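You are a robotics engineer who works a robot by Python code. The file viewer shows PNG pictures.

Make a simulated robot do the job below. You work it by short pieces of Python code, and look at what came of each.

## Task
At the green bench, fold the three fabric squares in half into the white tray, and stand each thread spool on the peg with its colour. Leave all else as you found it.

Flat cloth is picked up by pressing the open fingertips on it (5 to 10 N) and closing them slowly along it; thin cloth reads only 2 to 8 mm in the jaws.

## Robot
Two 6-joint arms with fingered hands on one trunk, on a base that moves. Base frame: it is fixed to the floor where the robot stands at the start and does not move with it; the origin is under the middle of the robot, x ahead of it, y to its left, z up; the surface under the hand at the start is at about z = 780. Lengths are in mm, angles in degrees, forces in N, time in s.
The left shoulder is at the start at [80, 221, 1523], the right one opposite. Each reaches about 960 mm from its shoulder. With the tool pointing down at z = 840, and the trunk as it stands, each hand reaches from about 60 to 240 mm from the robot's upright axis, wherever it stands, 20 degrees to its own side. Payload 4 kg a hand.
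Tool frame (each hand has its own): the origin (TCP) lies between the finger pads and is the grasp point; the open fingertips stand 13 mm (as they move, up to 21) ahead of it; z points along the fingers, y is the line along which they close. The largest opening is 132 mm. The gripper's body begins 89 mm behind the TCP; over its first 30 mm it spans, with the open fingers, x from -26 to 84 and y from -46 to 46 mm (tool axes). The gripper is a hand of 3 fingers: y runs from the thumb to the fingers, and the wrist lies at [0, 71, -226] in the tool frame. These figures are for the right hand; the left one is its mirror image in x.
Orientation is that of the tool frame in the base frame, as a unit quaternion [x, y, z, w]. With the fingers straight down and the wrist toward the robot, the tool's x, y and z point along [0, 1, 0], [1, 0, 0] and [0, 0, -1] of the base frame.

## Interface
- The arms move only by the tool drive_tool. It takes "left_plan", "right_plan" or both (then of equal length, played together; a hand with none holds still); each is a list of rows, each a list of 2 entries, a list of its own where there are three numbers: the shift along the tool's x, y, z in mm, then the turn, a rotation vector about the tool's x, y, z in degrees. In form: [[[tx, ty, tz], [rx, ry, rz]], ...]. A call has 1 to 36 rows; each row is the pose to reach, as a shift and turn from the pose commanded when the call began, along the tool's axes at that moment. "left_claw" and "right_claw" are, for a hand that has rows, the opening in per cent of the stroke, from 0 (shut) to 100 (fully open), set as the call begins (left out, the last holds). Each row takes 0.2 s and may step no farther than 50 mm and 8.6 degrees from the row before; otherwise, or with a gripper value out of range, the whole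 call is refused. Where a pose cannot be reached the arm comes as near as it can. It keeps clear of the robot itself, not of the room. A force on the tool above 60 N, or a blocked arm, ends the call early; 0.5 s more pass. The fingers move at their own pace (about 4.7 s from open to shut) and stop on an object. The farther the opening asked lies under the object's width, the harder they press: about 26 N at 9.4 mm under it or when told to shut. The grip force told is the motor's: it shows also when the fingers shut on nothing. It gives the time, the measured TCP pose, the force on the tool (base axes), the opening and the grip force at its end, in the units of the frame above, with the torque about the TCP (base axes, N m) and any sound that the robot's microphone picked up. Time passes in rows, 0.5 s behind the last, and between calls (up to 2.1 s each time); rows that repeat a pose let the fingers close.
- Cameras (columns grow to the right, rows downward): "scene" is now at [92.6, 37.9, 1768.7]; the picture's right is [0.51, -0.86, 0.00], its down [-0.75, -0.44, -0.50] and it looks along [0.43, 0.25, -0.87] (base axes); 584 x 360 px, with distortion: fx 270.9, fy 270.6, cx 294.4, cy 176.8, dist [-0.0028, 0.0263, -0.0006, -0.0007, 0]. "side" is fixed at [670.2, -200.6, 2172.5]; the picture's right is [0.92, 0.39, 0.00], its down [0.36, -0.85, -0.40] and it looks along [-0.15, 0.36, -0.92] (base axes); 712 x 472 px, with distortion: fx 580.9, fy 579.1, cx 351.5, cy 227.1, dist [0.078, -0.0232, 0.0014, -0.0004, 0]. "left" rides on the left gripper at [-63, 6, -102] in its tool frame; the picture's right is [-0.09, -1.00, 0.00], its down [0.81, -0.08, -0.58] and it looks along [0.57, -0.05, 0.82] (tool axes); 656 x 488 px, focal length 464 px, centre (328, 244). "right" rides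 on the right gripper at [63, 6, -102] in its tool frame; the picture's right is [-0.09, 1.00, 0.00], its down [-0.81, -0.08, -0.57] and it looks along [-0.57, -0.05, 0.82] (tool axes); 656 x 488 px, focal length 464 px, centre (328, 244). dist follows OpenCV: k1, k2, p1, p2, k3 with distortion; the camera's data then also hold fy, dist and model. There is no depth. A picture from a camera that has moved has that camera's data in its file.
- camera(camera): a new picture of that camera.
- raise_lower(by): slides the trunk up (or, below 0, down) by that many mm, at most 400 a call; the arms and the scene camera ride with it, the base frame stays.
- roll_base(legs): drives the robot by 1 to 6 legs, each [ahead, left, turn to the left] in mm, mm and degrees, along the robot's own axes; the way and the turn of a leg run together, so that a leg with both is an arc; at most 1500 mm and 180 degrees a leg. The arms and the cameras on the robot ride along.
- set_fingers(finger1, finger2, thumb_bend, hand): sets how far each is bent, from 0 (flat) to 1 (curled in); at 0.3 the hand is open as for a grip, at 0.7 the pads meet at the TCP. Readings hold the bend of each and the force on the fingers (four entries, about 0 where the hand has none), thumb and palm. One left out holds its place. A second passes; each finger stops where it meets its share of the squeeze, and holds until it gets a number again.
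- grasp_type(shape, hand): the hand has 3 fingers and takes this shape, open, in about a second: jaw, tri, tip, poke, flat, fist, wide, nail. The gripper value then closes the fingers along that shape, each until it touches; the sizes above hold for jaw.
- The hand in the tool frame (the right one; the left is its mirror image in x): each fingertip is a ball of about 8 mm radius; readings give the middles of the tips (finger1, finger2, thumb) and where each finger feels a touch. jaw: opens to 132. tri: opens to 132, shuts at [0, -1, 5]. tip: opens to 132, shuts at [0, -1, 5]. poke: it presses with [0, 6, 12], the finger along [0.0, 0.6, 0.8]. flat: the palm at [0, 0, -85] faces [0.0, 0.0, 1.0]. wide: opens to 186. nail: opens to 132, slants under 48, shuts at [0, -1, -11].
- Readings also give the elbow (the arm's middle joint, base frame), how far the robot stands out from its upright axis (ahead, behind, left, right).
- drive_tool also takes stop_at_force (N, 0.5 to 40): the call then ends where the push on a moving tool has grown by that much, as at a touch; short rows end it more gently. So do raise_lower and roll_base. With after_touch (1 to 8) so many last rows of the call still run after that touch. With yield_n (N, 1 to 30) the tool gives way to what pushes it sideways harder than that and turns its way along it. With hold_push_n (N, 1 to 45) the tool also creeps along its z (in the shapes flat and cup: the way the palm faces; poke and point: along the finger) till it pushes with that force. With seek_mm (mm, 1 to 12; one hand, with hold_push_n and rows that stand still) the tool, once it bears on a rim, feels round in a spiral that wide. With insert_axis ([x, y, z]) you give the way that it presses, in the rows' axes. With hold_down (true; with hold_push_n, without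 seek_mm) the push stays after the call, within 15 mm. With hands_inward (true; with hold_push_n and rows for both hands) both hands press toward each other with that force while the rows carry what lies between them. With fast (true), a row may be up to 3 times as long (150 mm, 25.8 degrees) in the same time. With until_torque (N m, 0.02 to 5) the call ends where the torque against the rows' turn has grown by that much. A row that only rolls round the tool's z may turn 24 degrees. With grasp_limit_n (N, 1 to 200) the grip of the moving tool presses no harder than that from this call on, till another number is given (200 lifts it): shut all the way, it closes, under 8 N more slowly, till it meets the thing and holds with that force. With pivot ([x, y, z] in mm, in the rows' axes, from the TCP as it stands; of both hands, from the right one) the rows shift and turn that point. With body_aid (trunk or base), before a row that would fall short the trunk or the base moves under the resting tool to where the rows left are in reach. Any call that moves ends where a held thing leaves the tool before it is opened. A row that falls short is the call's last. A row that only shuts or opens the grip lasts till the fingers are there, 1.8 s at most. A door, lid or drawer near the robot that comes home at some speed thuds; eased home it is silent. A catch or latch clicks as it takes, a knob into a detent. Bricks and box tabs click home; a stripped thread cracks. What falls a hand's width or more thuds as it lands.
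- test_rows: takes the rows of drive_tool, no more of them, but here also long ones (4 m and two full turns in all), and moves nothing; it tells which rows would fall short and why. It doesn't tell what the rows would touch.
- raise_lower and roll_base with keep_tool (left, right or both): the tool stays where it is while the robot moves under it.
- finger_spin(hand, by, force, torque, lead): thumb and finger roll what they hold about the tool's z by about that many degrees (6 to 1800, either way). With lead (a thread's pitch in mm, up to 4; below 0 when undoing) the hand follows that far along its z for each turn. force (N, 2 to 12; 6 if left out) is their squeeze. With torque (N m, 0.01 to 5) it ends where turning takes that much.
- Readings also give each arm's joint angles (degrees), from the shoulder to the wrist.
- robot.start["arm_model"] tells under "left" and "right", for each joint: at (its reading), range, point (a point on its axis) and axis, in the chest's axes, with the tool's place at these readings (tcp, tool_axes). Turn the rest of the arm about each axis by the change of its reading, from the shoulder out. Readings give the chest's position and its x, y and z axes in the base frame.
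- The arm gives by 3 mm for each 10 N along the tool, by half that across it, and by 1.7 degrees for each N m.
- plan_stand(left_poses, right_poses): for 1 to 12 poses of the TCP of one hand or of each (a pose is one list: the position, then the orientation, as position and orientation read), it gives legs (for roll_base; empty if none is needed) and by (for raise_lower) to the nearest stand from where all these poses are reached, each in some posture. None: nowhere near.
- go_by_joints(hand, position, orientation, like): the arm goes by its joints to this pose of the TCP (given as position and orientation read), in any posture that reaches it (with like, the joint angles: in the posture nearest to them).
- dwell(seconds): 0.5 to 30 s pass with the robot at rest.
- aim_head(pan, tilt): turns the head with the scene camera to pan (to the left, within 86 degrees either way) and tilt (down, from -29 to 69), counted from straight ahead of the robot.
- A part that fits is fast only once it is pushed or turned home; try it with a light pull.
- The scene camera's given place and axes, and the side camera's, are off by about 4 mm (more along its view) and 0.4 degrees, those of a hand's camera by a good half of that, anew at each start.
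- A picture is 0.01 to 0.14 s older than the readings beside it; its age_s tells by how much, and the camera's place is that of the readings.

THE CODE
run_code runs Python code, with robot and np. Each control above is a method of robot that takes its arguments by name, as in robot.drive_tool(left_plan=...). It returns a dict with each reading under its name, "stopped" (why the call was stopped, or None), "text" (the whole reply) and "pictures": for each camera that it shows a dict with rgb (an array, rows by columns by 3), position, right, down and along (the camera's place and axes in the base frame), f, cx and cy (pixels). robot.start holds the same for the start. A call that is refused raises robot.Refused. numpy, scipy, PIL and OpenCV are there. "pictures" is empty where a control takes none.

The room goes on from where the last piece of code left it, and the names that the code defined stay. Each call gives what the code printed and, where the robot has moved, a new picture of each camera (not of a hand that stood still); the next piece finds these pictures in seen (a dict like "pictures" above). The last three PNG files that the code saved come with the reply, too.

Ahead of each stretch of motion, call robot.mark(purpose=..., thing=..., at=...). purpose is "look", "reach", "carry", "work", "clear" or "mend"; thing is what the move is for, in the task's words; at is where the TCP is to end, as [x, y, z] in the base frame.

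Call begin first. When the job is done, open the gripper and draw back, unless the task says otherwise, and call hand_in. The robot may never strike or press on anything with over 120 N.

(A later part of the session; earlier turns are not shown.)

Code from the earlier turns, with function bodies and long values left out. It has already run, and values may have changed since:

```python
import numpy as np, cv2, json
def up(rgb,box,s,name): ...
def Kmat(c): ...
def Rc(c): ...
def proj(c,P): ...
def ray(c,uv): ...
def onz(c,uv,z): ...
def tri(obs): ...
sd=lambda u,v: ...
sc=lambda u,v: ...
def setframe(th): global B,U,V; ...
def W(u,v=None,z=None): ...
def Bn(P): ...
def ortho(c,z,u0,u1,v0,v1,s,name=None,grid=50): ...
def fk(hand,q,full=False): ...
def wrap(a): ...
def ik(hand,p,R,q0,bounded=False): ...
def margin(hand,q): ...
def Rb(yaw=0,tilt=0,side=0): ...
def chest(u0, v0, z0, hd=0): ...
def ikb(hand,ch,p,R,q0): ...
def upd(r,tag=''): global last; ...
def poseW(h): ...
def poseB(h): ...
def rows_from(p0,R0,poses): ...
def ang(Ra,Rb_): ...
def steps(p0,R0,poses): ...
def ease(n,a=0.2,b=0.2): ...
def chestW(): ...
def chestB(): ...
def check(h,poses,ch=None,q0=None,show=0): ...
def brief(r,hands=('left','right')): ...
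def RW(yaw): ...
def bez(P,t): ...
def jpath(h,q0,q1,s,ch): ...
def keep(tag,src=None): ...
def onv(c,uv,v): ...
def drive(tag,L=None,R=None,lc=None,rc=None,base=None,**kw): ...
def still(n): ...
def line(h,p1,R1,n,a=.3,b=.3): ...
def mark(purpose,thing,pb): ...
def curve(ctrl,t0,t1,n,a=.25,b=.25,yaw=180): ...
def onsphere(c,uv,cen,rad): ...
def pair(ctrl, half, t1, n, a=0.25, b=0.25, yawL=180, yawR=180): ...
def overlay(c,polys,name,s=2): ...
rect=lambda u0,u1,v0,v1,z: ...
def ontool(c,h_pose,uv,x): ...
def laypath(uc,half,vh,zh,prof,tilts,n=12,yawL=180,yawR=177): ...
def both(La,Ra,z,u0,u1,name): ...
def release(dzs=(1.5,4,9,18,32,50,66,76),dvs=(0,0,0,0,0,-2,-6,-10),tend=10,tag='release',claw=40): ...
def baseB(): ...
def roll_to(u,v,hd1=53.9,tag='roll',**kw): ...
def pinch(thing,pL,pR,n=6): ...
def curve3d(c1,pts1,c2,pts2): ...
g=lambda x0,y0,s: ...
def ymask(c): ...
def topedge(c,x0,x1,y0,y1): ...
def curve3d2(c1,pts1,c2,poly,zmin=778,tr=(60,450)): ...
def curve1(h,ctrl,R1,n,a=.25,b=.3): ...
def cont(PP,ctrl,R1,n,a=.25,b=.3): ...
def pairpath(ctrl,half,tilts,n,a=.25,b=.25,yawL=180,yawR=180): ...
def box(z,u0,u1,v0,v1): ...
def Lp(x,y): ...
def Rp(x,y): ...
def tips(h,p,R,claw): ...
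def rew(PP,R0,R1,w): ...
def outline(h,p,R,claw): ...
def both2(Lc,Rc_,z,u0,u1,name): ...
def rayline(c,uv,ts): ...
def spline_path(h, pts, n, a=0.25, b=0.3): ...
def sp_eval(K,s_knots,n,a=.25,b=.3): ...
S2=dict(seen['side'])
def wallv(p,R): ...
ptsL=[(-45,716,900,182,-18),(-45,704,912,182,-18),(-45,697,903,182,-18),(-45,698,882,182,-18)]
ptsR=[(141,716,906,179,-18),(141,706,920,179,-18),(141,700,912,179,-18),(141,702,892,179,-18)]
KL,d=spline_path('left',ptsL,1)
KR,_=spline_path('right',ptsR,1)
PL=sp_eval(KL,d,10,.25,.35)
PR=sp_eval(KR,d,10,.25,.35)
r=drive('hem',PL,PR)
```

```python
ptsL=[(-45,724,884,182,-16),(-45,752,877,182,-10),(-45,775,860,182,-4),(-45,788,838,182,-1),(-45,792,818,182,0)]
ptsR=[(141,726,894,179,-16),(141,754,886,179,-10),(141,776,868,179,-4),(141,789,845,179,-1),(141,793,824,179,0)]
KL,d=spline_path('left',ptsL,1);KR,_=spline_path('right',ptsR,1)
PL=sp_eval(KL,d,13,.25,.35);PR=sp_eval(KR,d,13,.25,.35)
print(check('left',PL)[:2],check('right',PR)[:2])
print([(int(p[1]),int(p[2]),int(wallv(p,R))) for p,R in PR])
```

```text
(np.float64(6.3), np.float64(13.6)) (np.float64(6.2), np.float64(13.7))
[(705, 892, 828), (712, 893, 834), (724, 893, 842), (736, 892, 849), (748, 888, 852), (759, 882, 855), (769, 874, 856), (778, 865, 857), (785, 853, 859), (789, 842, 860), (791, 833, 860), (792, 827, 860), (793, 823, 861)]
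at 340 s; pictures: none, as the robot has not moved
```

```python
ch=chestB()
print(check('left',PL,ch=(ch[0]+[0,0,-70],ch[1]))[:2],check('right',PR,ch=(ch[0]+[0,0,-70],ch[1]))[:2])
mark('work','purple fabric square',(141,793,824))
r=upd(robot.raise_lower(by=-70,keep_tool='both'),'trunk');brief(r)
KL,d=spline_path('left',ptsL,1);KR,_=spline_path('right',ptsR,1)
PL=sp_eval(KL,d,13,.25,.35);PR=sp_eval(KR,d,13,.25,.35)
cl,cr=check('left',PL)[:2],check('right',PR)[:2];print(cl,cr)
if not r['stopped'] and max(cl[1],cr[1])<2 and min(cl[0],cr[0])>2:
    r=drive('lay',PL,PR);brief(r)
```

```text
(np.float64(5.1), np.float64(0.0)) (np.float64(5.0), np.float64(0.0))
stopped: None t 342.0 base [42.6, -27.3, 53.8] chest z 1333.8
left [-45.4 699.1 882.4] z [  0. -31. -95.] yaw -177.6 F [ 1.8 -1.3  0.9] w 7.8 grip 25.7 q [-11.5, 42.3, 0.0, 60.6, -5.7, -81.3, -166.4]
right [141.2 701.2 892.1] z [  0. -31. -95.] yaw 179.1 F [ 0.3 -0.  -0.3] w 10.8 grip 26.0 q [-12.4, 43.5, 0.0, 60.1, -5.4, -82.0, -167.3]
(np.float64(5.0), np.float64(0.0)) (np.float64(5.1), np.float64(0.0))
stopped: None t 345.2 base [42.6, -27.3, 53.8] chest z 1333.9
left [-44.5 793.5 818.1] z [   0.    0. -100.] yaw -178.2 F [ 0.8 -0.2  0.4] w 7.8 grip 26.4 q [-11.2, 48.5, 0.0, 36.5, -11.5, -46.0, -161.8]
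right [141.  793.9 822.8] z [  -0.   -0. -100.] yaw 178.9 F [-0.4 -0.2  0.2] w 10.8 grip 26.2 q [-11.9, 49.2, 0.0, 36.1, -11.4, -46.4, -162.1]
at 345 s; pictures: scene, right, left, side
```

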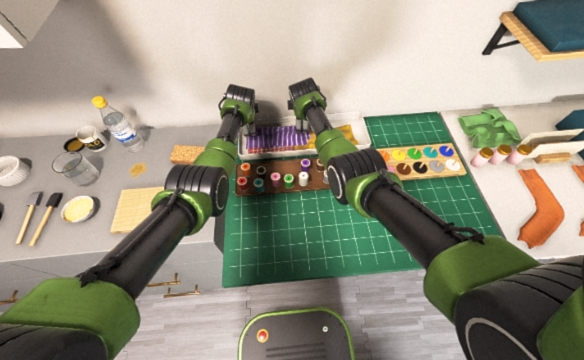

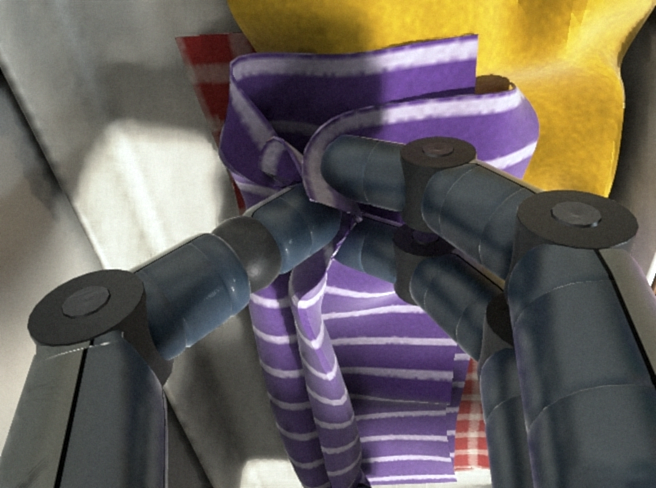

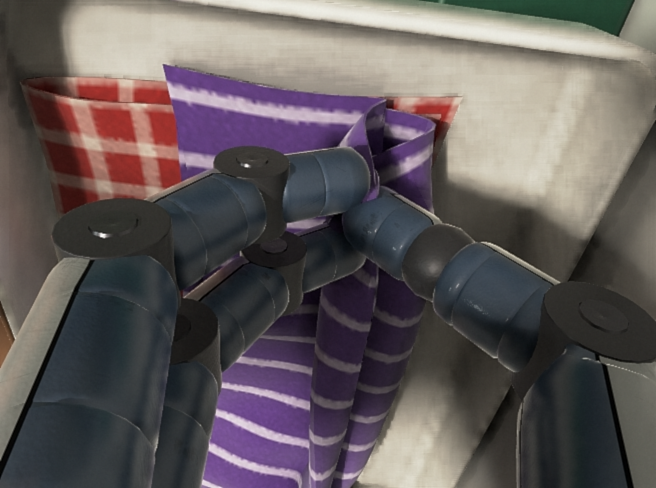

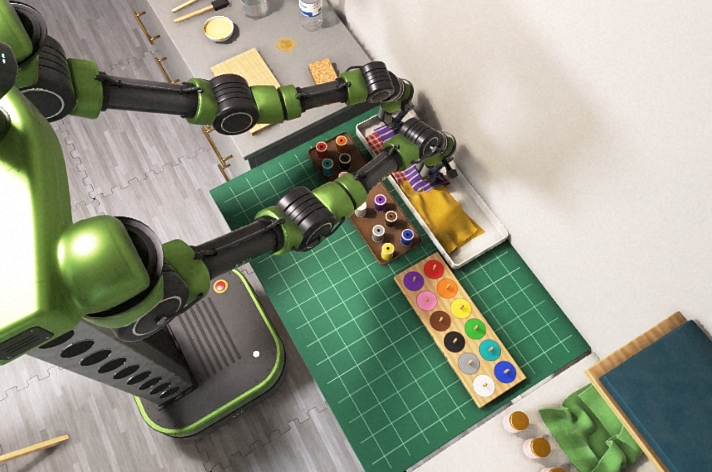

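```python
keep('77')
S2=dict(seen['side']);S2['position']=seen['side']['position']+W([6,0,0])
ortho(S2,797,-110,230,680,880,3,'a.png');ortho(seen['scene'],797,-110,230,680,880,3,'b.png')
both2(seen['left'],seen['right'],795,-110,230,'c.png')
```

```text
at 345 s; pictures: a.png, b.png, c.png
```

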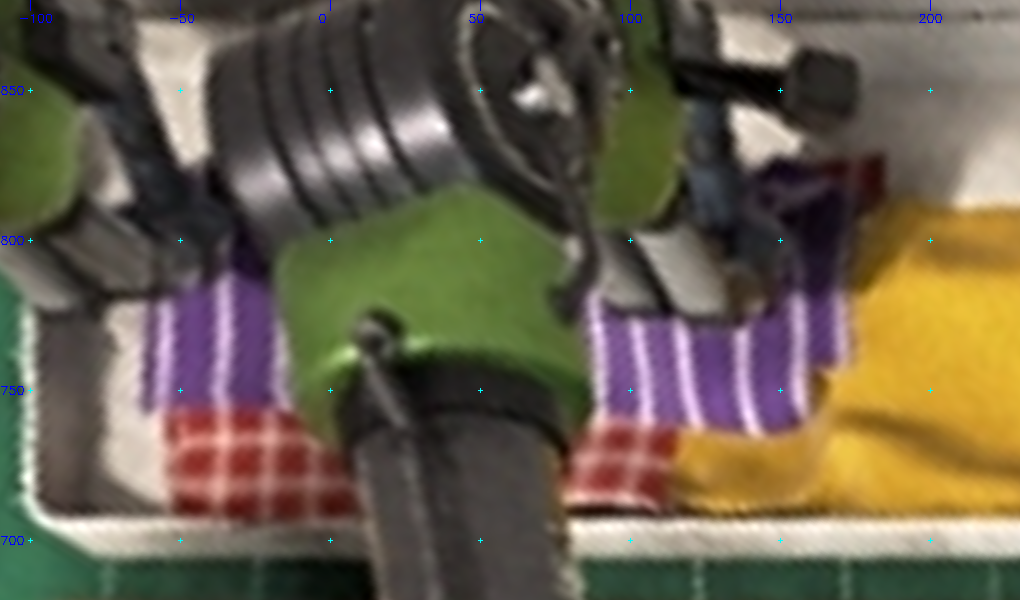

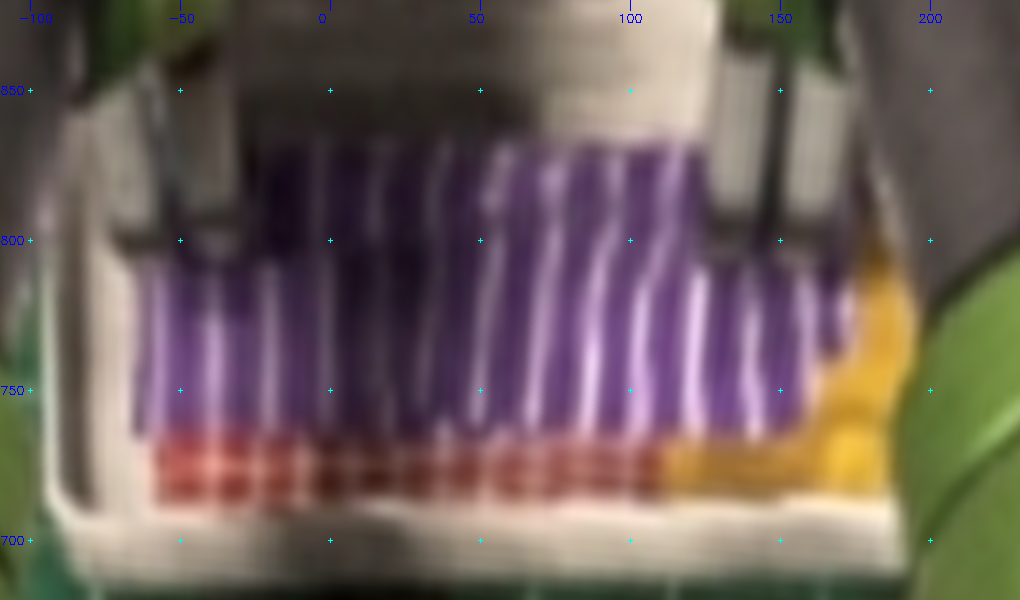

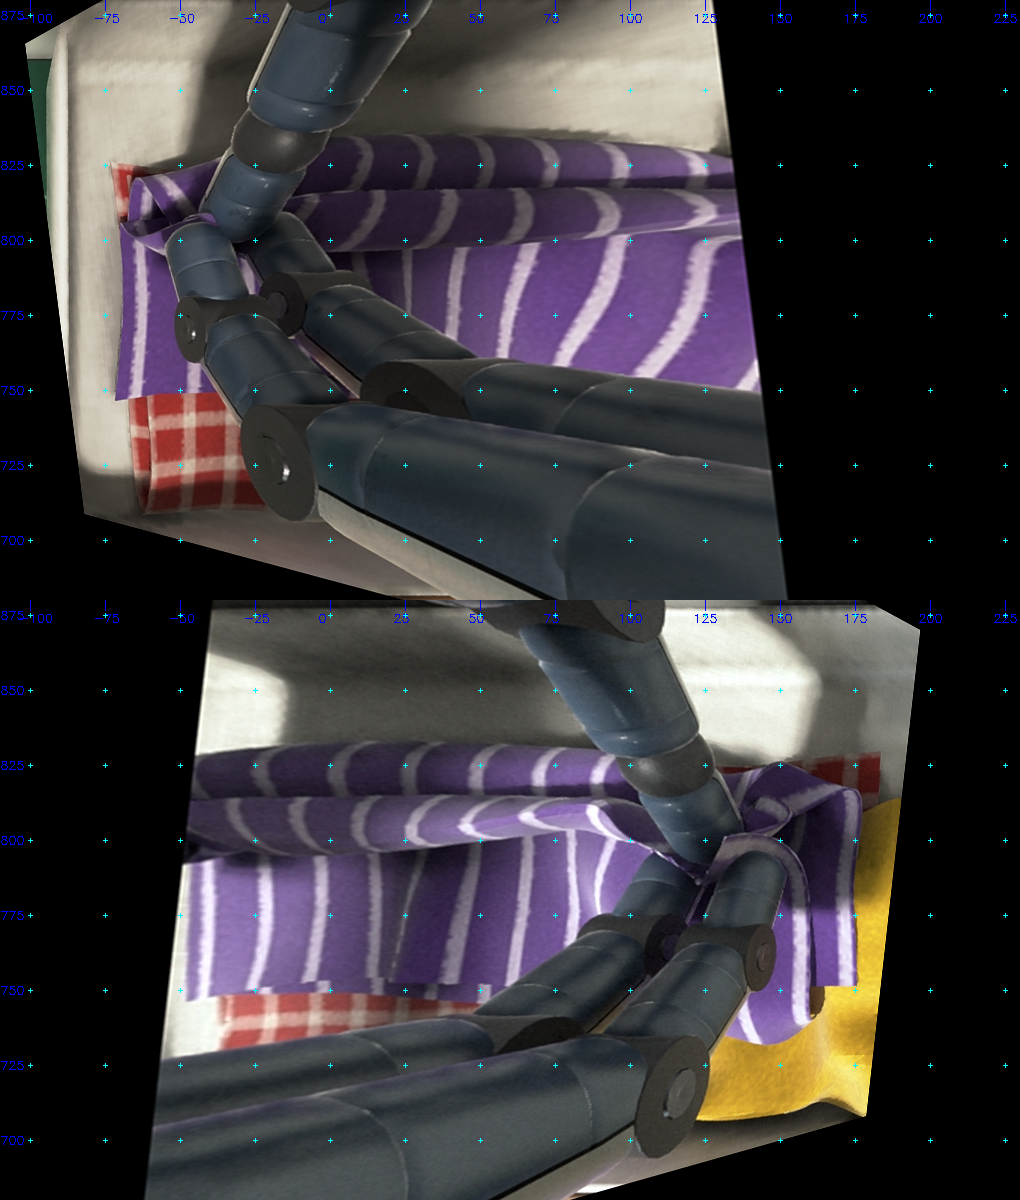

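```python
ptsL=[(-45,782,848,182,-3),(-45,750,886,182,-11),(-45,716,909,182,-17),(-45,700,912,182,-18),(-45,696,900,182,-18),(-45,697,883,182,-18)]
ptsR=[(141,782,854,179,-3),(141,750,893,179,-11),(141,718,917,179,-17),(141,703,920,179,-18),(141,699,909,179,-18),(141,700,892,179,-18)]
KL,d=spline_path('left',ptsL,1);KR,_=spline_path('right',ptsR,1)
d2=np.r_[0,np.cumsum(np.diff(d)*np.array([1,1,1.1,1.5,2,2]))]
PL=sp_eval(KL,d2,15,.2,.25);PR=sp_eval(KR,d2,15,.2,.25)
cl,cr=check('left',PL)[:2],check('right',PR)[:2];print(cl,cr)
print([(int(p[1]),int(p[2]),int(wallv(p,R))) for p,R in PR])
mark('mend','purple fabric square',(141,700,892))
r=drive('hem',PL,PR);brief(r)
```

```text
(np.float64(4.7), np.float64(0.0)) (np.float64(4.7), np.float64(0.0))
[(792, 828, 861), (788, 839, 861), (781, 854, 859), (772, 868, 858), (761, 881, 856), (749, 893, 852), (737, 904, 848), (725, 913, 843), (713, 918, 835), (703, 919, 826), (699, 914, 823), (699, 905, 822), (699, 899, 822), (699, 894, 823), (700, 892, 823)]
stopped: None t 348.6 base [42.6, -27.3, 53.8] chest z 1333.9
left [-44.9 695.3 883.1] z [ -0. -31. -95.] yaw -177.8 F [ 1.4 -0.9  0.9] w 7.8 grip 25.9 q [-11.8, 41.7, 0.0, 61.8, -6.0, -82.0, -166.7]
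right [141.  699.1 892.8] z [ -0. -31. -95.] yaw 178.8 F [0.2 0.6 0.6] w 10.8 grip 25.9 q [-12.3, 43.1, 0.0, 60.9, -5.1, -82.4, -166.9]
at 349 s; pictures: scene, right, left, side
```

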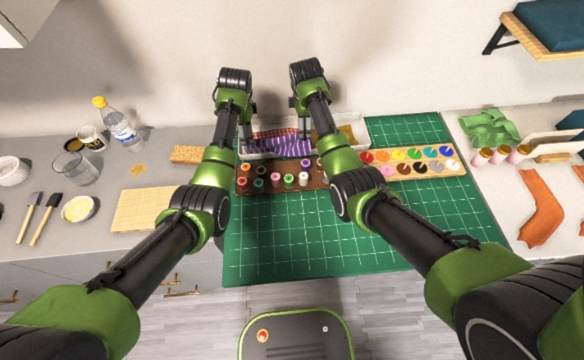

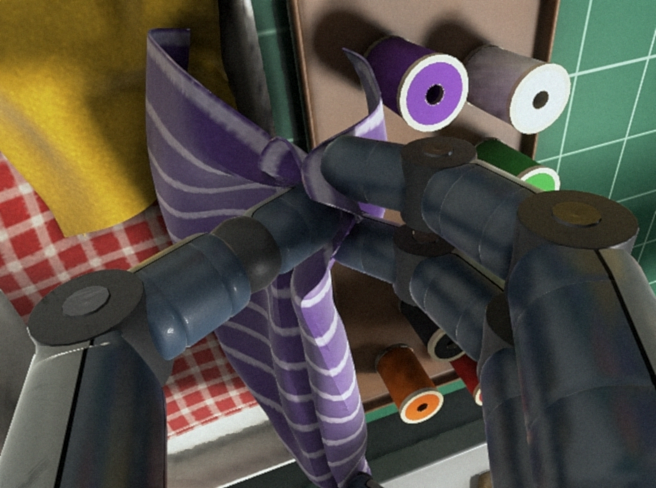

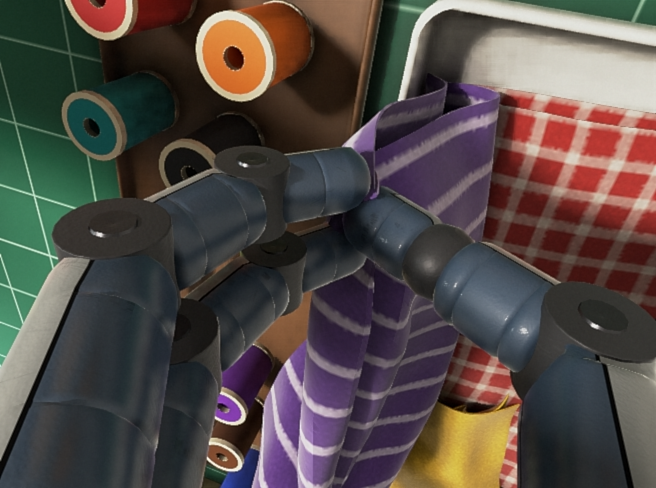

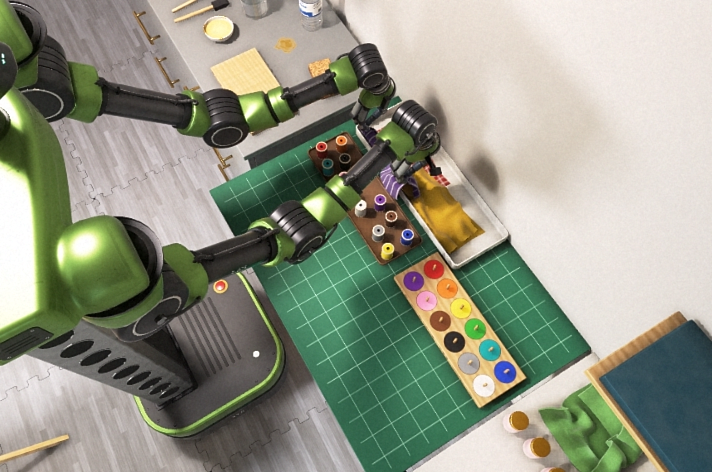

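```python
ptsL=[(-45,718,881,182,-17),(-45,742,869,182,-13),(-45,758,850,182,-8),(-45,766,832,182,-4),(-45,768,817,182,-2)]
ptsR=[(141,722,891,179,-17),(141,746,879,179,-13),(141,762,858,179,-8),(141,770,839,179,-4),(141,772,823,179,-2)]
KL,d=spline_path('left',ptsL,1);KR,_=spline_path('right',ptsR,1)
PL=sp_eval(KL,d,11,.25,.35);PR=sp_eval(KR,d,11,.25,.35)
cl,cr=check('left',PL)[:2],check('right',PR)[:2];print(cl,cr)
print([(int(p[1]),int(p[2]),int(wallv(p,R))) for p,R in PR])
mark('work','purple fabric square',(141,772,823))
r=drive('lay',PL,PR);brief(r)
Lc=robot.camera(camera='left')['pictures']['left'];Rr=robot.camera(camera='right')['pictures']['right']
both2(Lc,Rr,795,-110,230,'c.png')
```

```text
(np.float64(5.1), np.float64(0.0)) (np.float64(5.1), np.float64(0.0))
[(703, 892, 826), (712, 892, 834), (724, 890, 844), (736, 885, 851), (746, 878, 855), (755, 868, 856), (762, 856, 855), (768, 844, 852), (770, 834, 849), (771, 826, 847), (772, 823, 846)]
stopped: None t 351.2 base [42.6, -27.3, 53.8] chest z 1333.9
left [-44.5 768.6 817.3] z [   0.   -3. -100.] yaw -178.1 F [ 0.9 -0.7  0.5] w 7.8 grip 25.7 q [-11.5, 43.3, 0.0, 46.5, -10.4, -52.6, -162.9]
right [141.1 772.7 823.1] z [   0.   -4. -100.] yaw 179.2 F [-0.3  0.   0.1] w 10.8 grip 26.0 q [-12.2, 45.1, 0.0, 44.2, -10.2, -52.4, -163.6]
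at 351 s; pictures: scene, right, left, side, c.png
```

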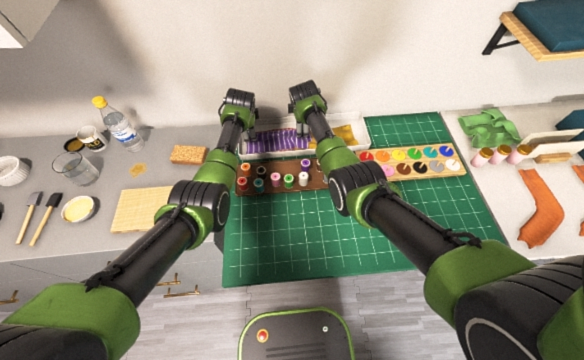

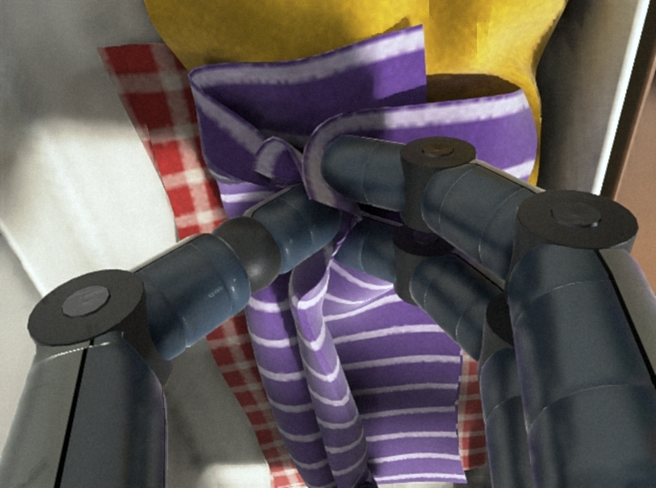

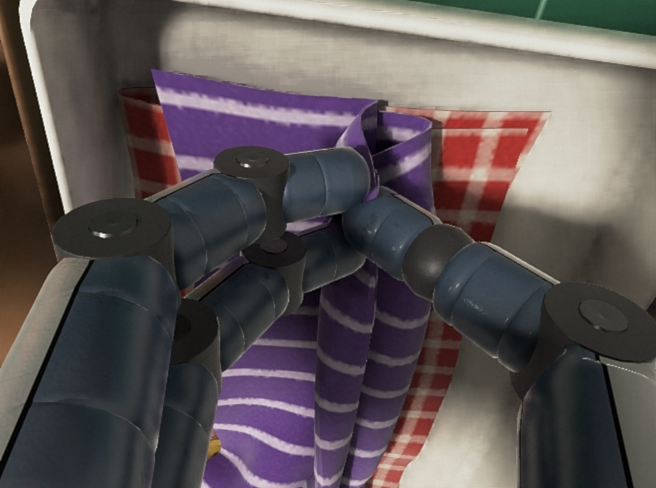

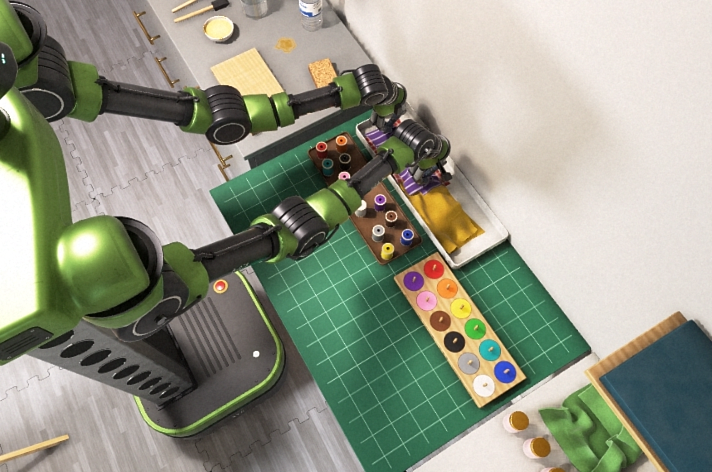

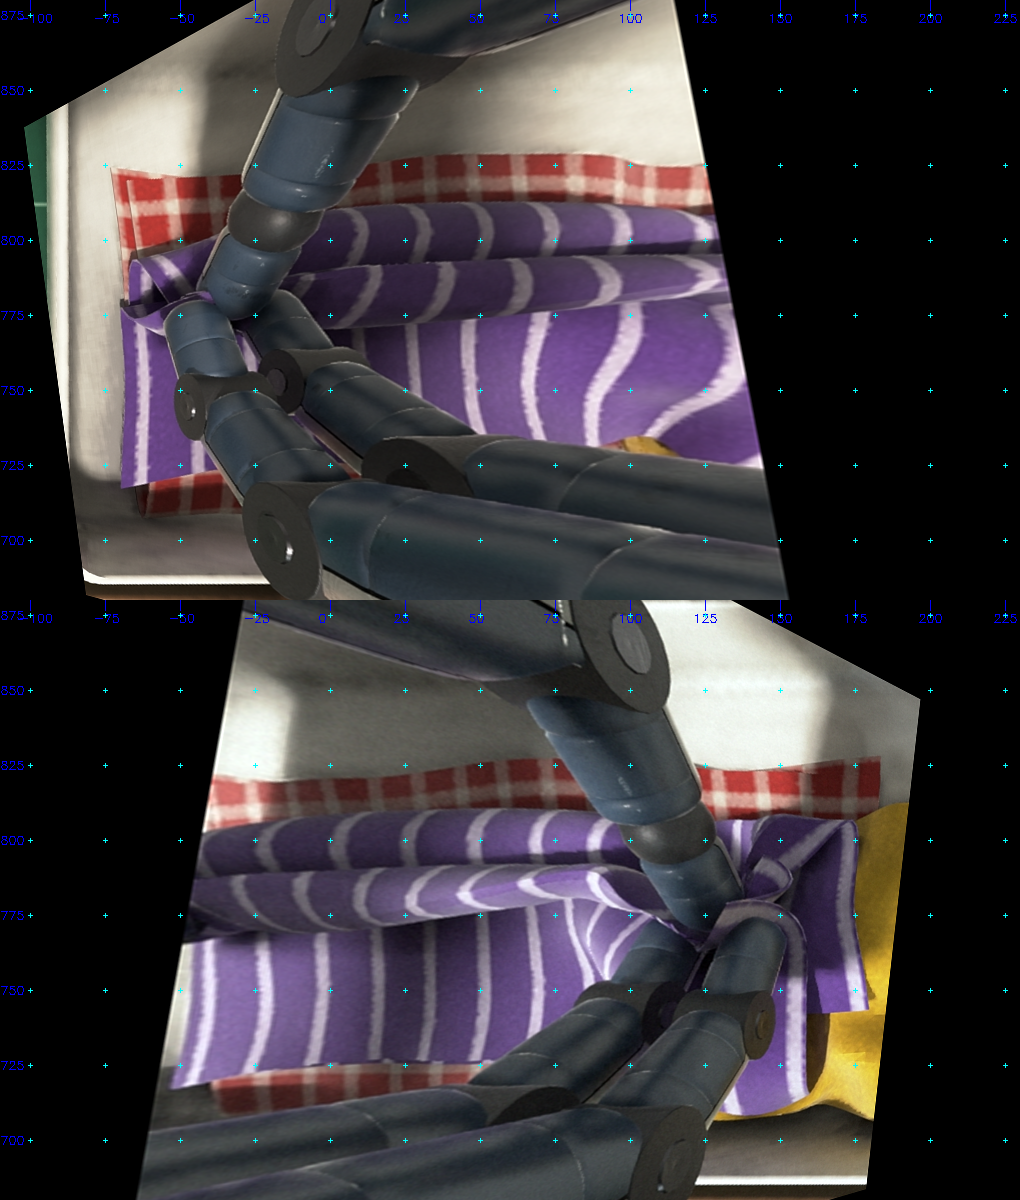

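```python
mark('work','purple fabric square',(143,778,803))
PL=line('left',(-44.5,770,803.5),Rb(182,0),5,.3,.4);PR=line('right',(143,778,805),Rb(179,0),5,.3,.4)
r=drive('down',PL,PR,15,17);brief(r)
if not r['stopped']:
    r=upd(robot.drive_tool(left_plan=still(3),right_plan=still(3),hold_push_n=2.5),'press');brief(r);print(r['left_fingertips'],r['right_fingertips'])
```

```text
stopped: None t 352.8 base [42.6, -27.3, 53.8] chest z 1333.9
left [-44.7 770.  803. ] z [  -0.   -0. -100.] yaw -178.1 F [ 0.4 -0.5  0.3] w 18.3 grip 0.1 q [-11.7, 42.6, 0.0, 45.0, -11.8, -48.9, -161.7]
right [142.9 778.  804.6] z [  -0.   -0. -100.] yaw 178.8 F [ 0.6 -0.2  0.7] w 22.5 grip 0.1 q [-12.1, 45.1, 0.0, 40.7, -11.5, -46.9, -161.9]
stopped: None t 354.1 base [42.6, -27.3, 53.8] chest z 1333.9
left [-44.8 769.7 800.7] z [  -0.   -0. -100.] yaw -178.1 F [ 0.6 -0.   1.8] w 20.4 grip 0.1 q [-11.7, 42.6, 0.0, 44.5, -11.9, -48.5, -161.6]
right [143.4 777.4 803.8] z [  -0.   -0. -100.] yaw 178.9 F [-0.1  0.   1.3] w 22.5 grip 0.2 q [-12.0, 44.9, 0.0, 40.8, -11.5, -46.8, -162.0]
[[-11.8, 17.5, 4.6], [12.2, 18.2, 5.1], [-0.2, -18.3, 4.2]] [[12.0, 19.2, 5.5], [-12.1, 19.0, 5.0], [-0.1, -20.3, 4.0]]
at 354 s; pictures: scene, right, left, side
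```

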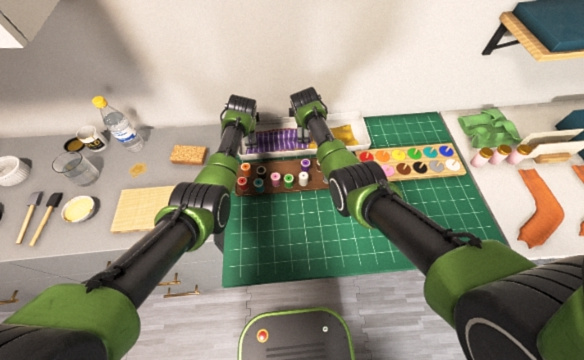

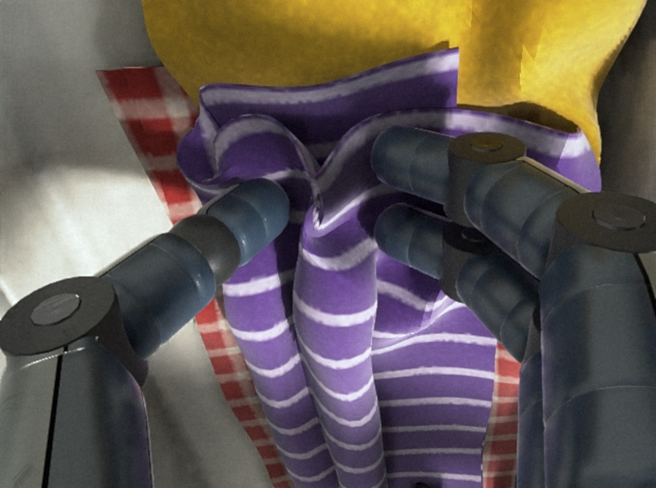

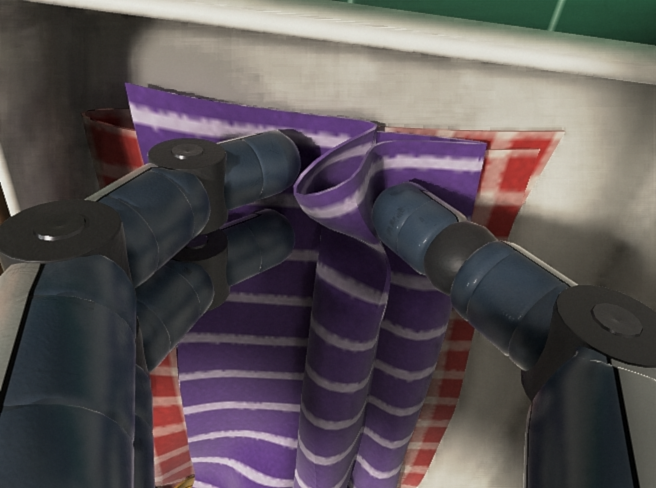

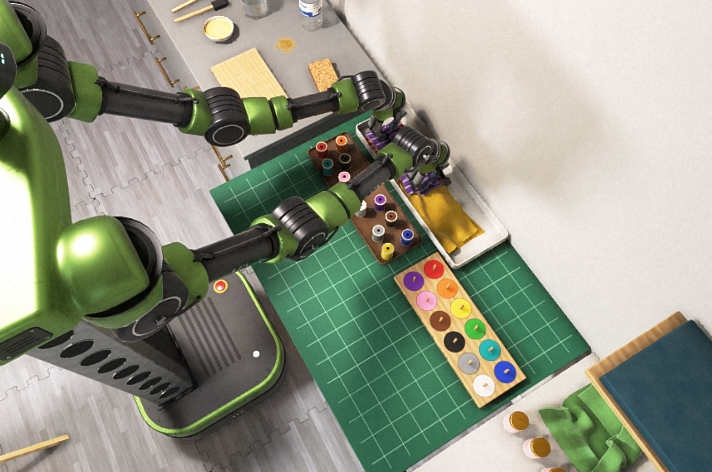

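```python
mark('work','purple fabric square',(143,791,804))
PP={}
for h,dv in(('left',20),('right',14)):
    p0,R0=poseB(h)
    PP[h]=[(p0+[0,dv*min(1,(i+1.3)/8),0.1*(i+1)-0.2],R0) for i in range(9)]
r=drive('spread',PP['left'],PP['right'],48,47);brief(r);print(r['left_fingertips'],r['right_fingertips'])
```

```text
stopped: None t 357.2 base [42.6, -27.3, 53.8] chest z 1333.9
left [-44.6 790.  800.8] z [  -0.   -0. -100.] yaw -178.1 F [-0.1 -0.5  0. ] w 29.1 grip 0.7 q [-11.4, 49.2, 0.0, 32.3, -12.8, -42.9, -160.4]
right [143.  791.8 804.1] z [  -0.   -0. -100.] yaw 178.9 F [ 0.  -0.7 -0.1] w 37.8 grip 0.7 q [-11.8, 49.9, 0.0, 31.5, -12.1, -42.5, -161.0]
[[-11.8, 25.7, 4.7], [13.0, 21.4, 5.4], [-0.4, -19.4, 4.7]] [[12.1, 23.0, 4.9], [-11.6, 23.8, 5.2], [0.3, -30.1, 4.1]]
at 357 s; pictures: scene, right, left, side
```

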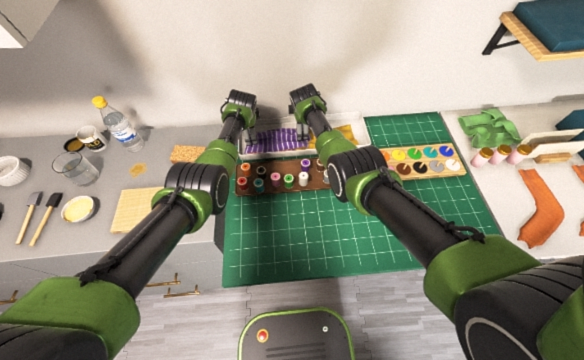

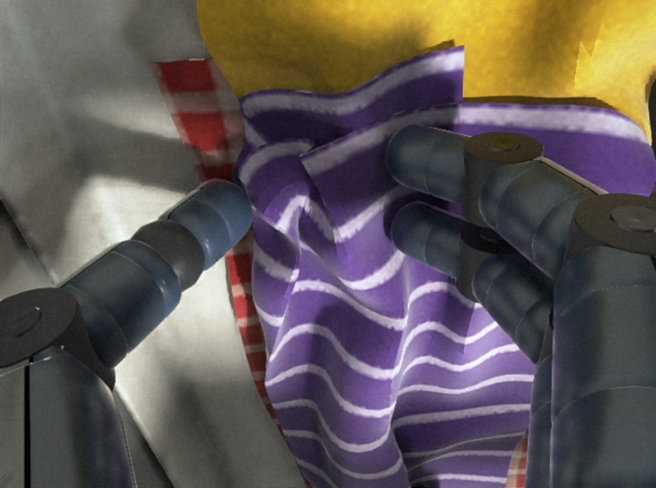

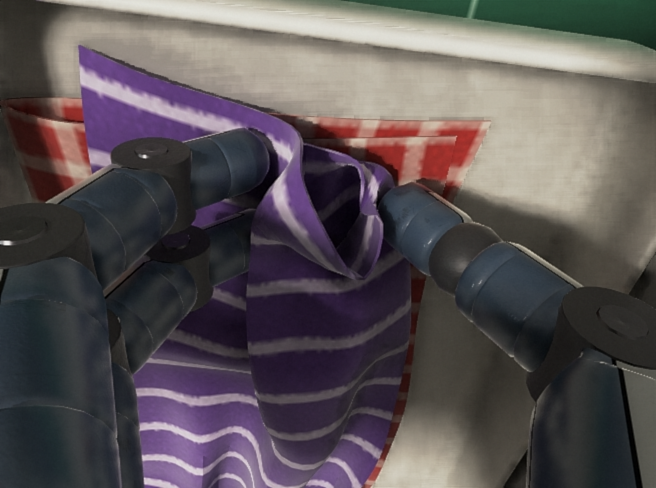

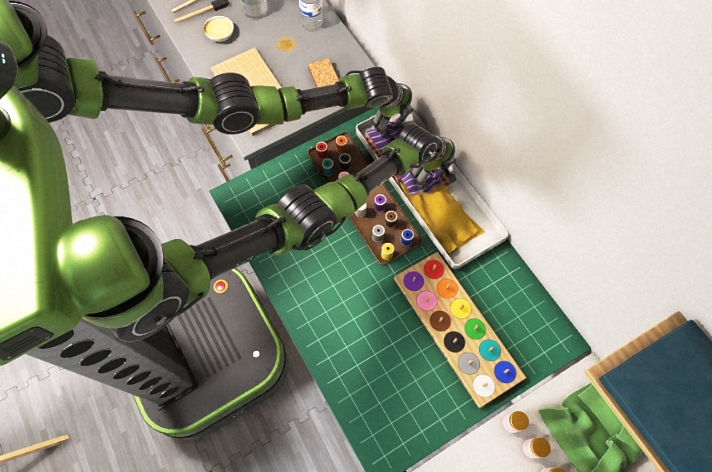

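```python
mark('clear','purple fabric square',(143,775,880))
PP={}
for h in('left','right'):
    p0,R0=poseB(h)
    PP[h]=[(p0+[0,dv,dz],R0) for dz,dv in zip((1.5,3.5,7,14,26,42,58,70,76),(0,0,0,0,-1,-4,-9,-14,-17))]
r=drive('release',PP['left'],PP['right'],44,44);brief(r)
Lc=robot.camera(camera='left')['pictures']['left'];Rr=robot.camera(camera='right')['pictures']['right']
both2(Lc,Rr,797,-110,230,'c.png')
```

```text
stopped: None t 360.2 base [42.6, -27.3, 53.8] chest z 1333.9
left [-45.2 772.8 876.6] z [  -0.   -0. -100.] yaw -178.1 F [ 0.7 -0.6 -0.1] w 57.3 grip 0.0 q [-11.6, 42.4, 0.0, 57.7, -10.1, -61.2, -164.7]
right [143.3 774.7 880.9] z [  -0.   -0. -100.] yaw 178.9 F [-0.  -0.3 -0.5] w 57.3 grip 0.1 q [-12.1, 43.0, 0.0, 57.3, -9.6, -61.1, -165.2]
at 360 s; pictures: scene, right, left, side, c.png
```

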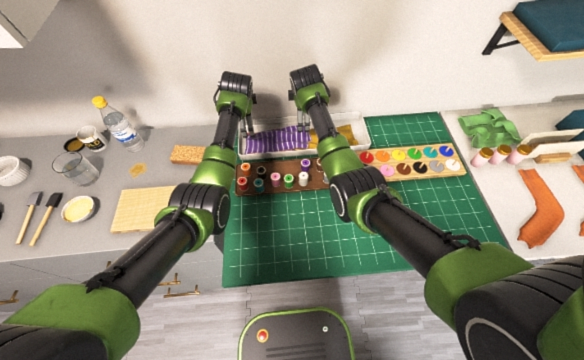

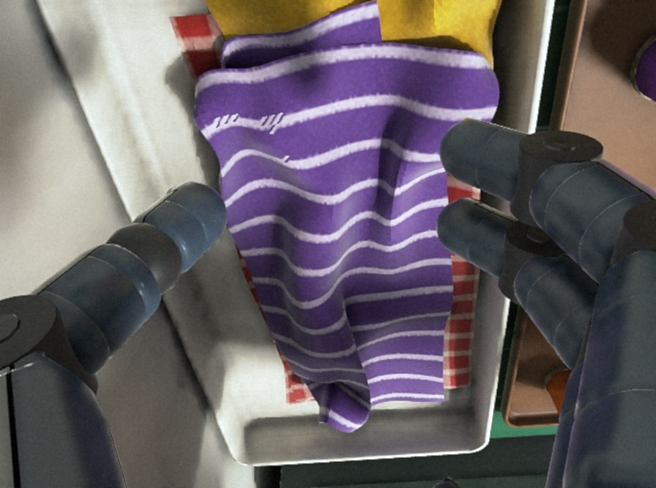

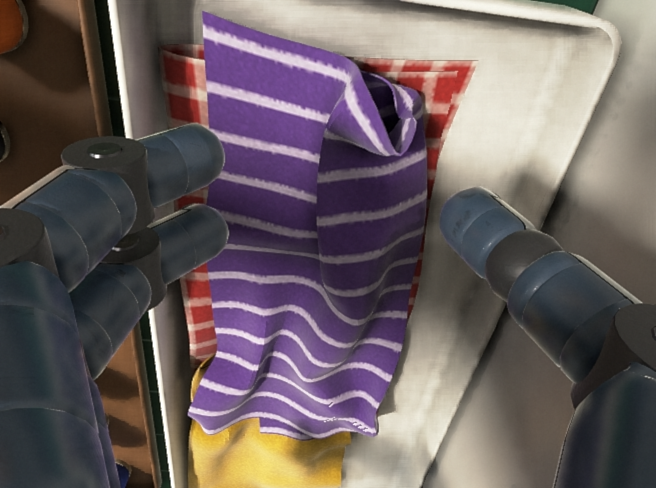

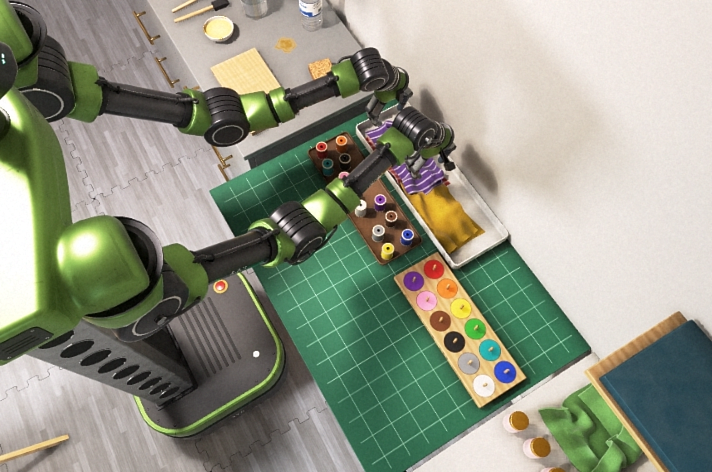

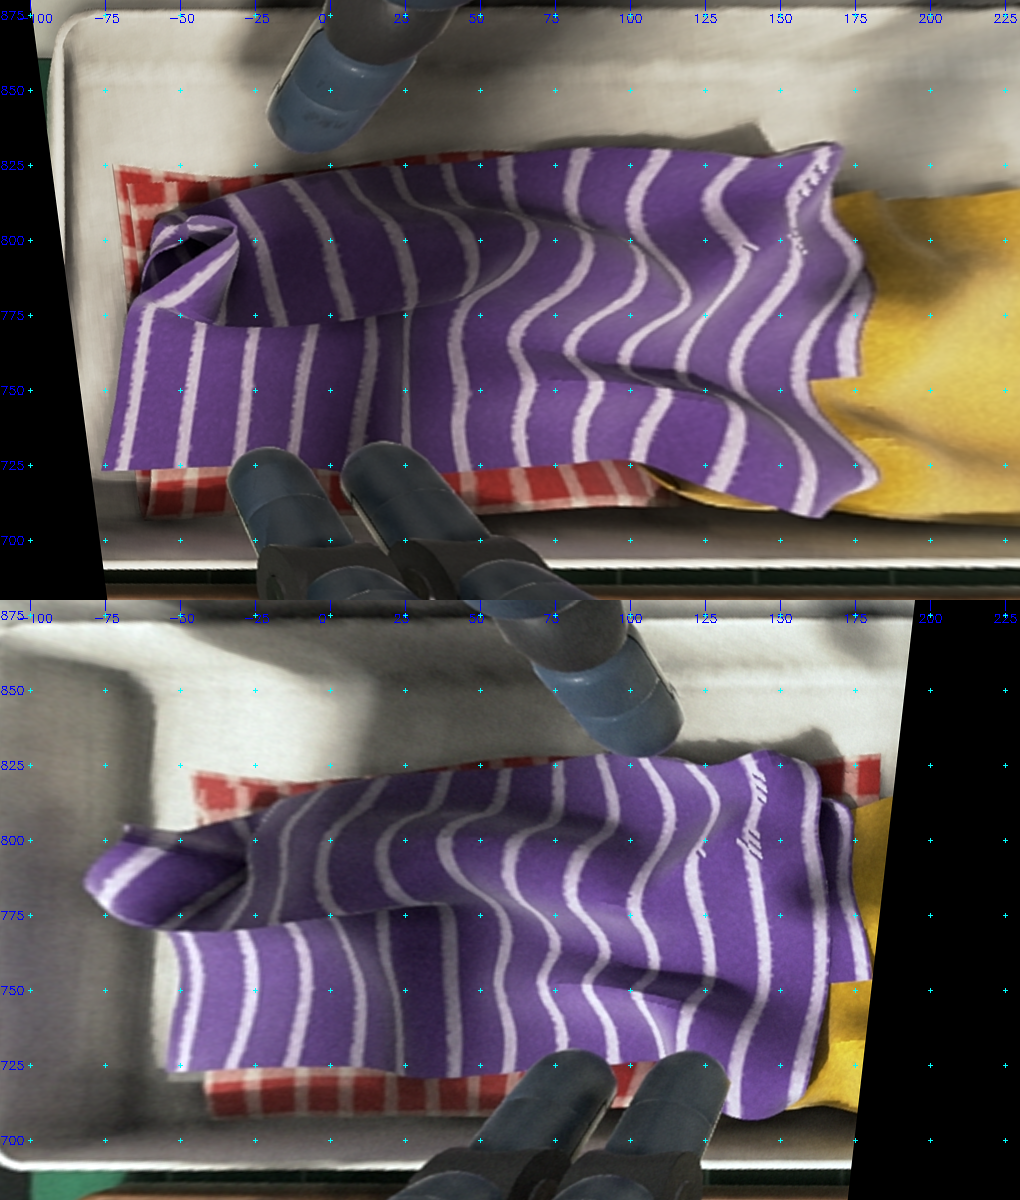

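```python
keep('78')
up(seen['right']['rgb'],(160,0,520,200),3,'a.png')
up(seen['left']['rgb'],(170,340,400,460),5,'b.png')
up(seen['left']['rgb'],(190,0,490,200),4,'c.png')
L2=dict(seen['left']);L2['position']=seen['left']['position']+W([2.5,-3,0]);Rr=seen['right']
for nm,a,b in(('bot corner R',(259,432),(378,2)),('loop top',(397,155),(352,432)),('hem L',(203,12),(444,401))):
    P,e=tri([(L2,a),(Rr,b)]);print(nm,Bn(P),e)
```

```text
bot corner R [179.7 752.1 796.2] [array([ 1.4, -0. ]), array([ 2.6, -0.3])]
loop top [-40.6 788.  824.9] [array([-18.1,  -2.4]), array([-10.6,   2.9])]
hem L [-71.4 718.7 785.1] [array([2. , 0.2]), array([1.1, 0.1])]
at 360 s; pictures: a.png, b.png, c.png
```

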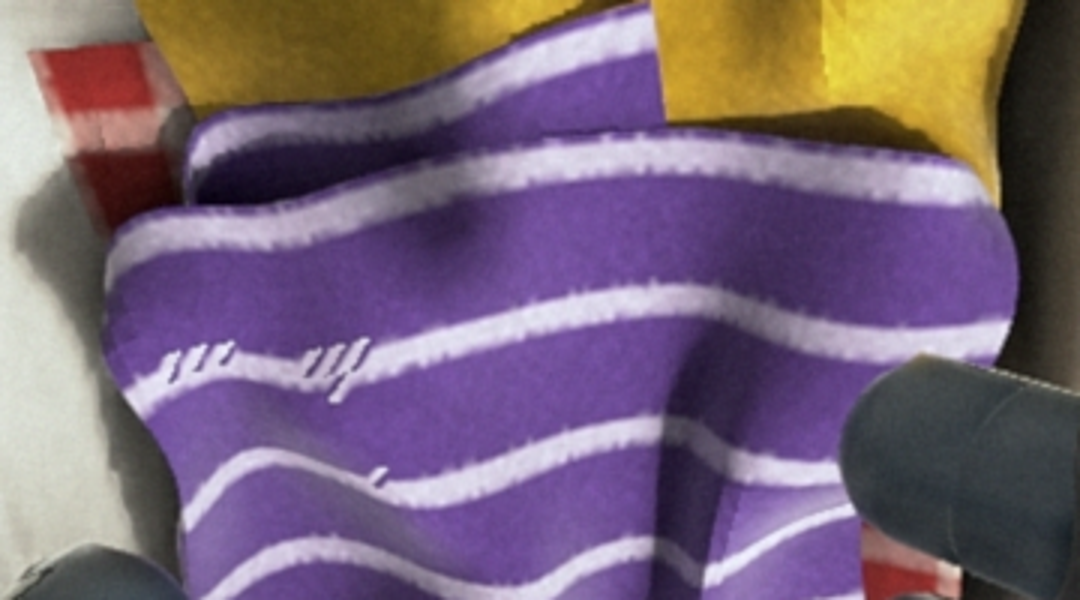

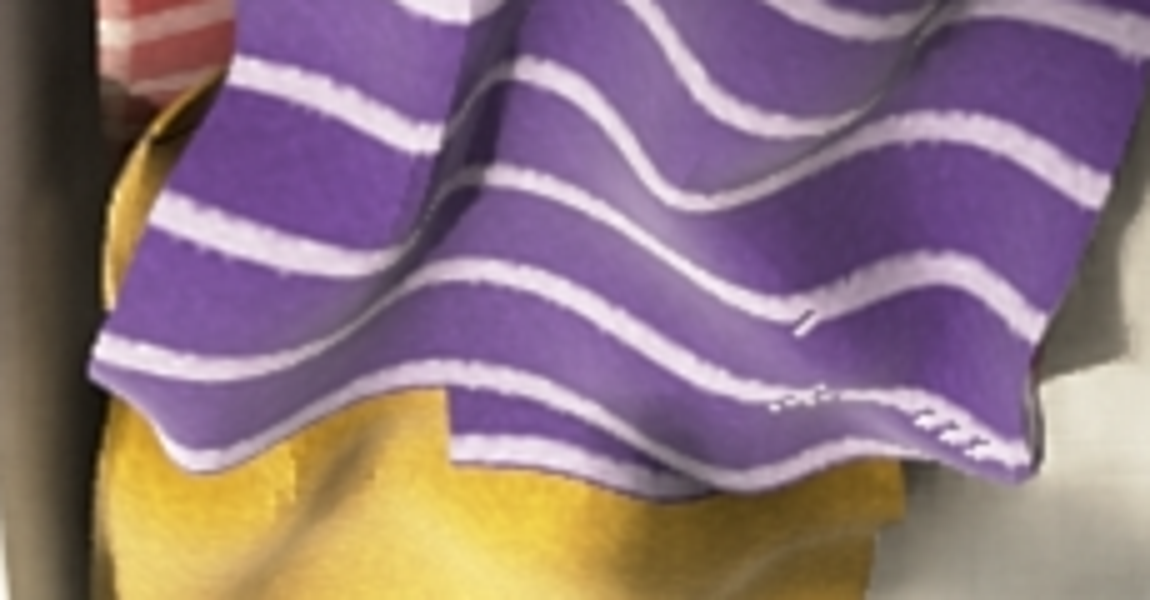

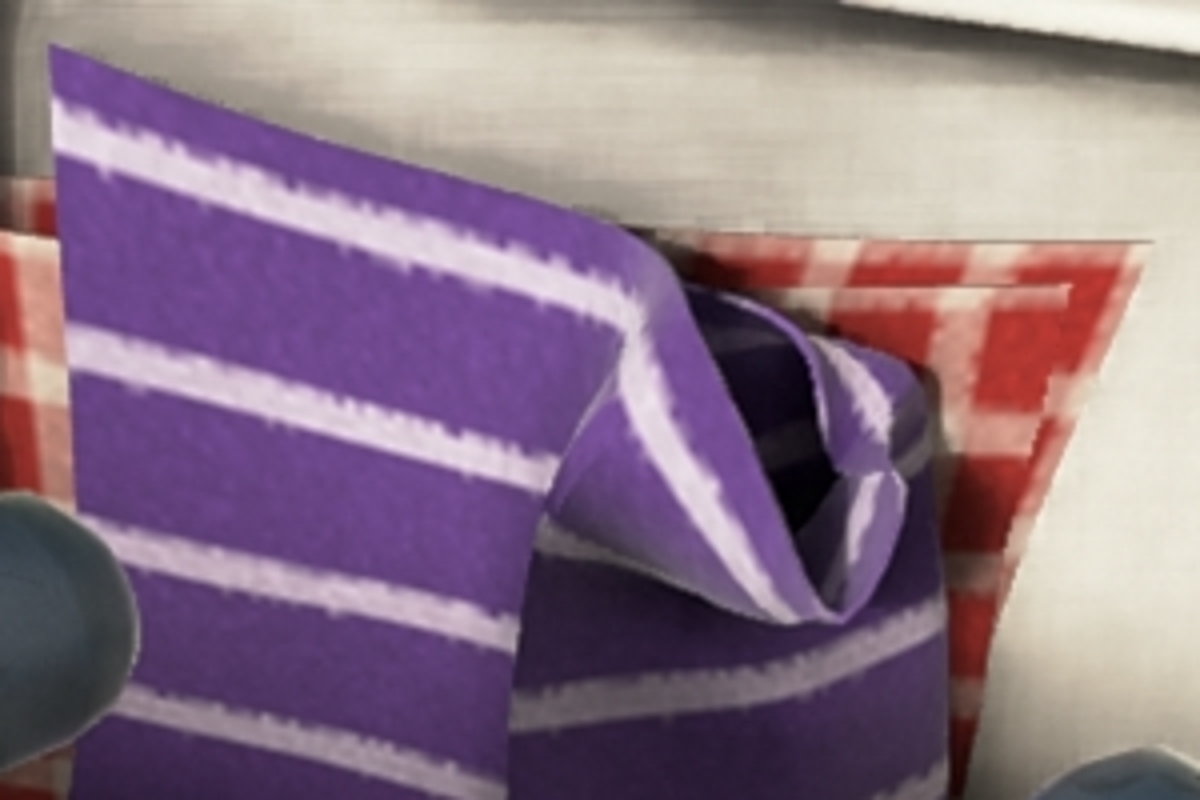

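```python
def kpath(h,pts,n,a=.25,b=.3,w=None):
    K,d=spline_path(h,pts,1)
    if w is not None: d=np.r_[0,np.cumsum(w)]
    return sp_eval(K,d,n,a,b)
mark('mend','purple fabric square',(144,797,805))
PL=kpath('left',[(-24,779,850,182,8),(-19,781,820,182,12),(-19,781,803.5,182,13)],11,.25,.4,w=[30,30,22])
PR=kpath('right',[(143,790,852,179,9),(143,796,822,179,14),(143,796,805,179,15)],11,.25,.4,w=[30,30,22])
print(check('left',PL)[:2],check('right',PR)[:2],max(wallv(p,R) for p,R in PR))
r=drive('down',PL,PR,0,0);brief(r);print(r['left_fingertips'],r['right_fingertips'])
```

```text
(np.float64(7.8), np.float64(0.0)) (np.float64(7.3), np.float64(0.0)) 848.0320163092914
stopped: None t 363.0 base [42.6, -27.3, 53.8] chest z 1333.9
left [-18.9 781.2 803.9] z [  0.  22. -98.] yaw -178.0 F [-0.4 -0.1 -0.3] w 0.0 grip 23.3 q [-14.8, 35.8, 0.0, 53.7, -20.5, -39.6, -153.1]
right [142.6 796.5 804.6] z [  0.  26. -97.] yaw 178.9 F [-0.2 -0.4  0.4] w 0.0 grip 0.1 q [-13.0, 36.6, 0.0, 51.6, -20.1, -35.4, -155.3]
[[-12.1, 4.5, 7.2], [12.2, 4.2, 6.0], [0.0, -4.6, 5.1]] [[11.9, 1.9, 5.8], [-12.0, 2.3, 6.0], [0.0, -8.4, 5.0]]
at 363 s; pictures: scene, right, left, side
```

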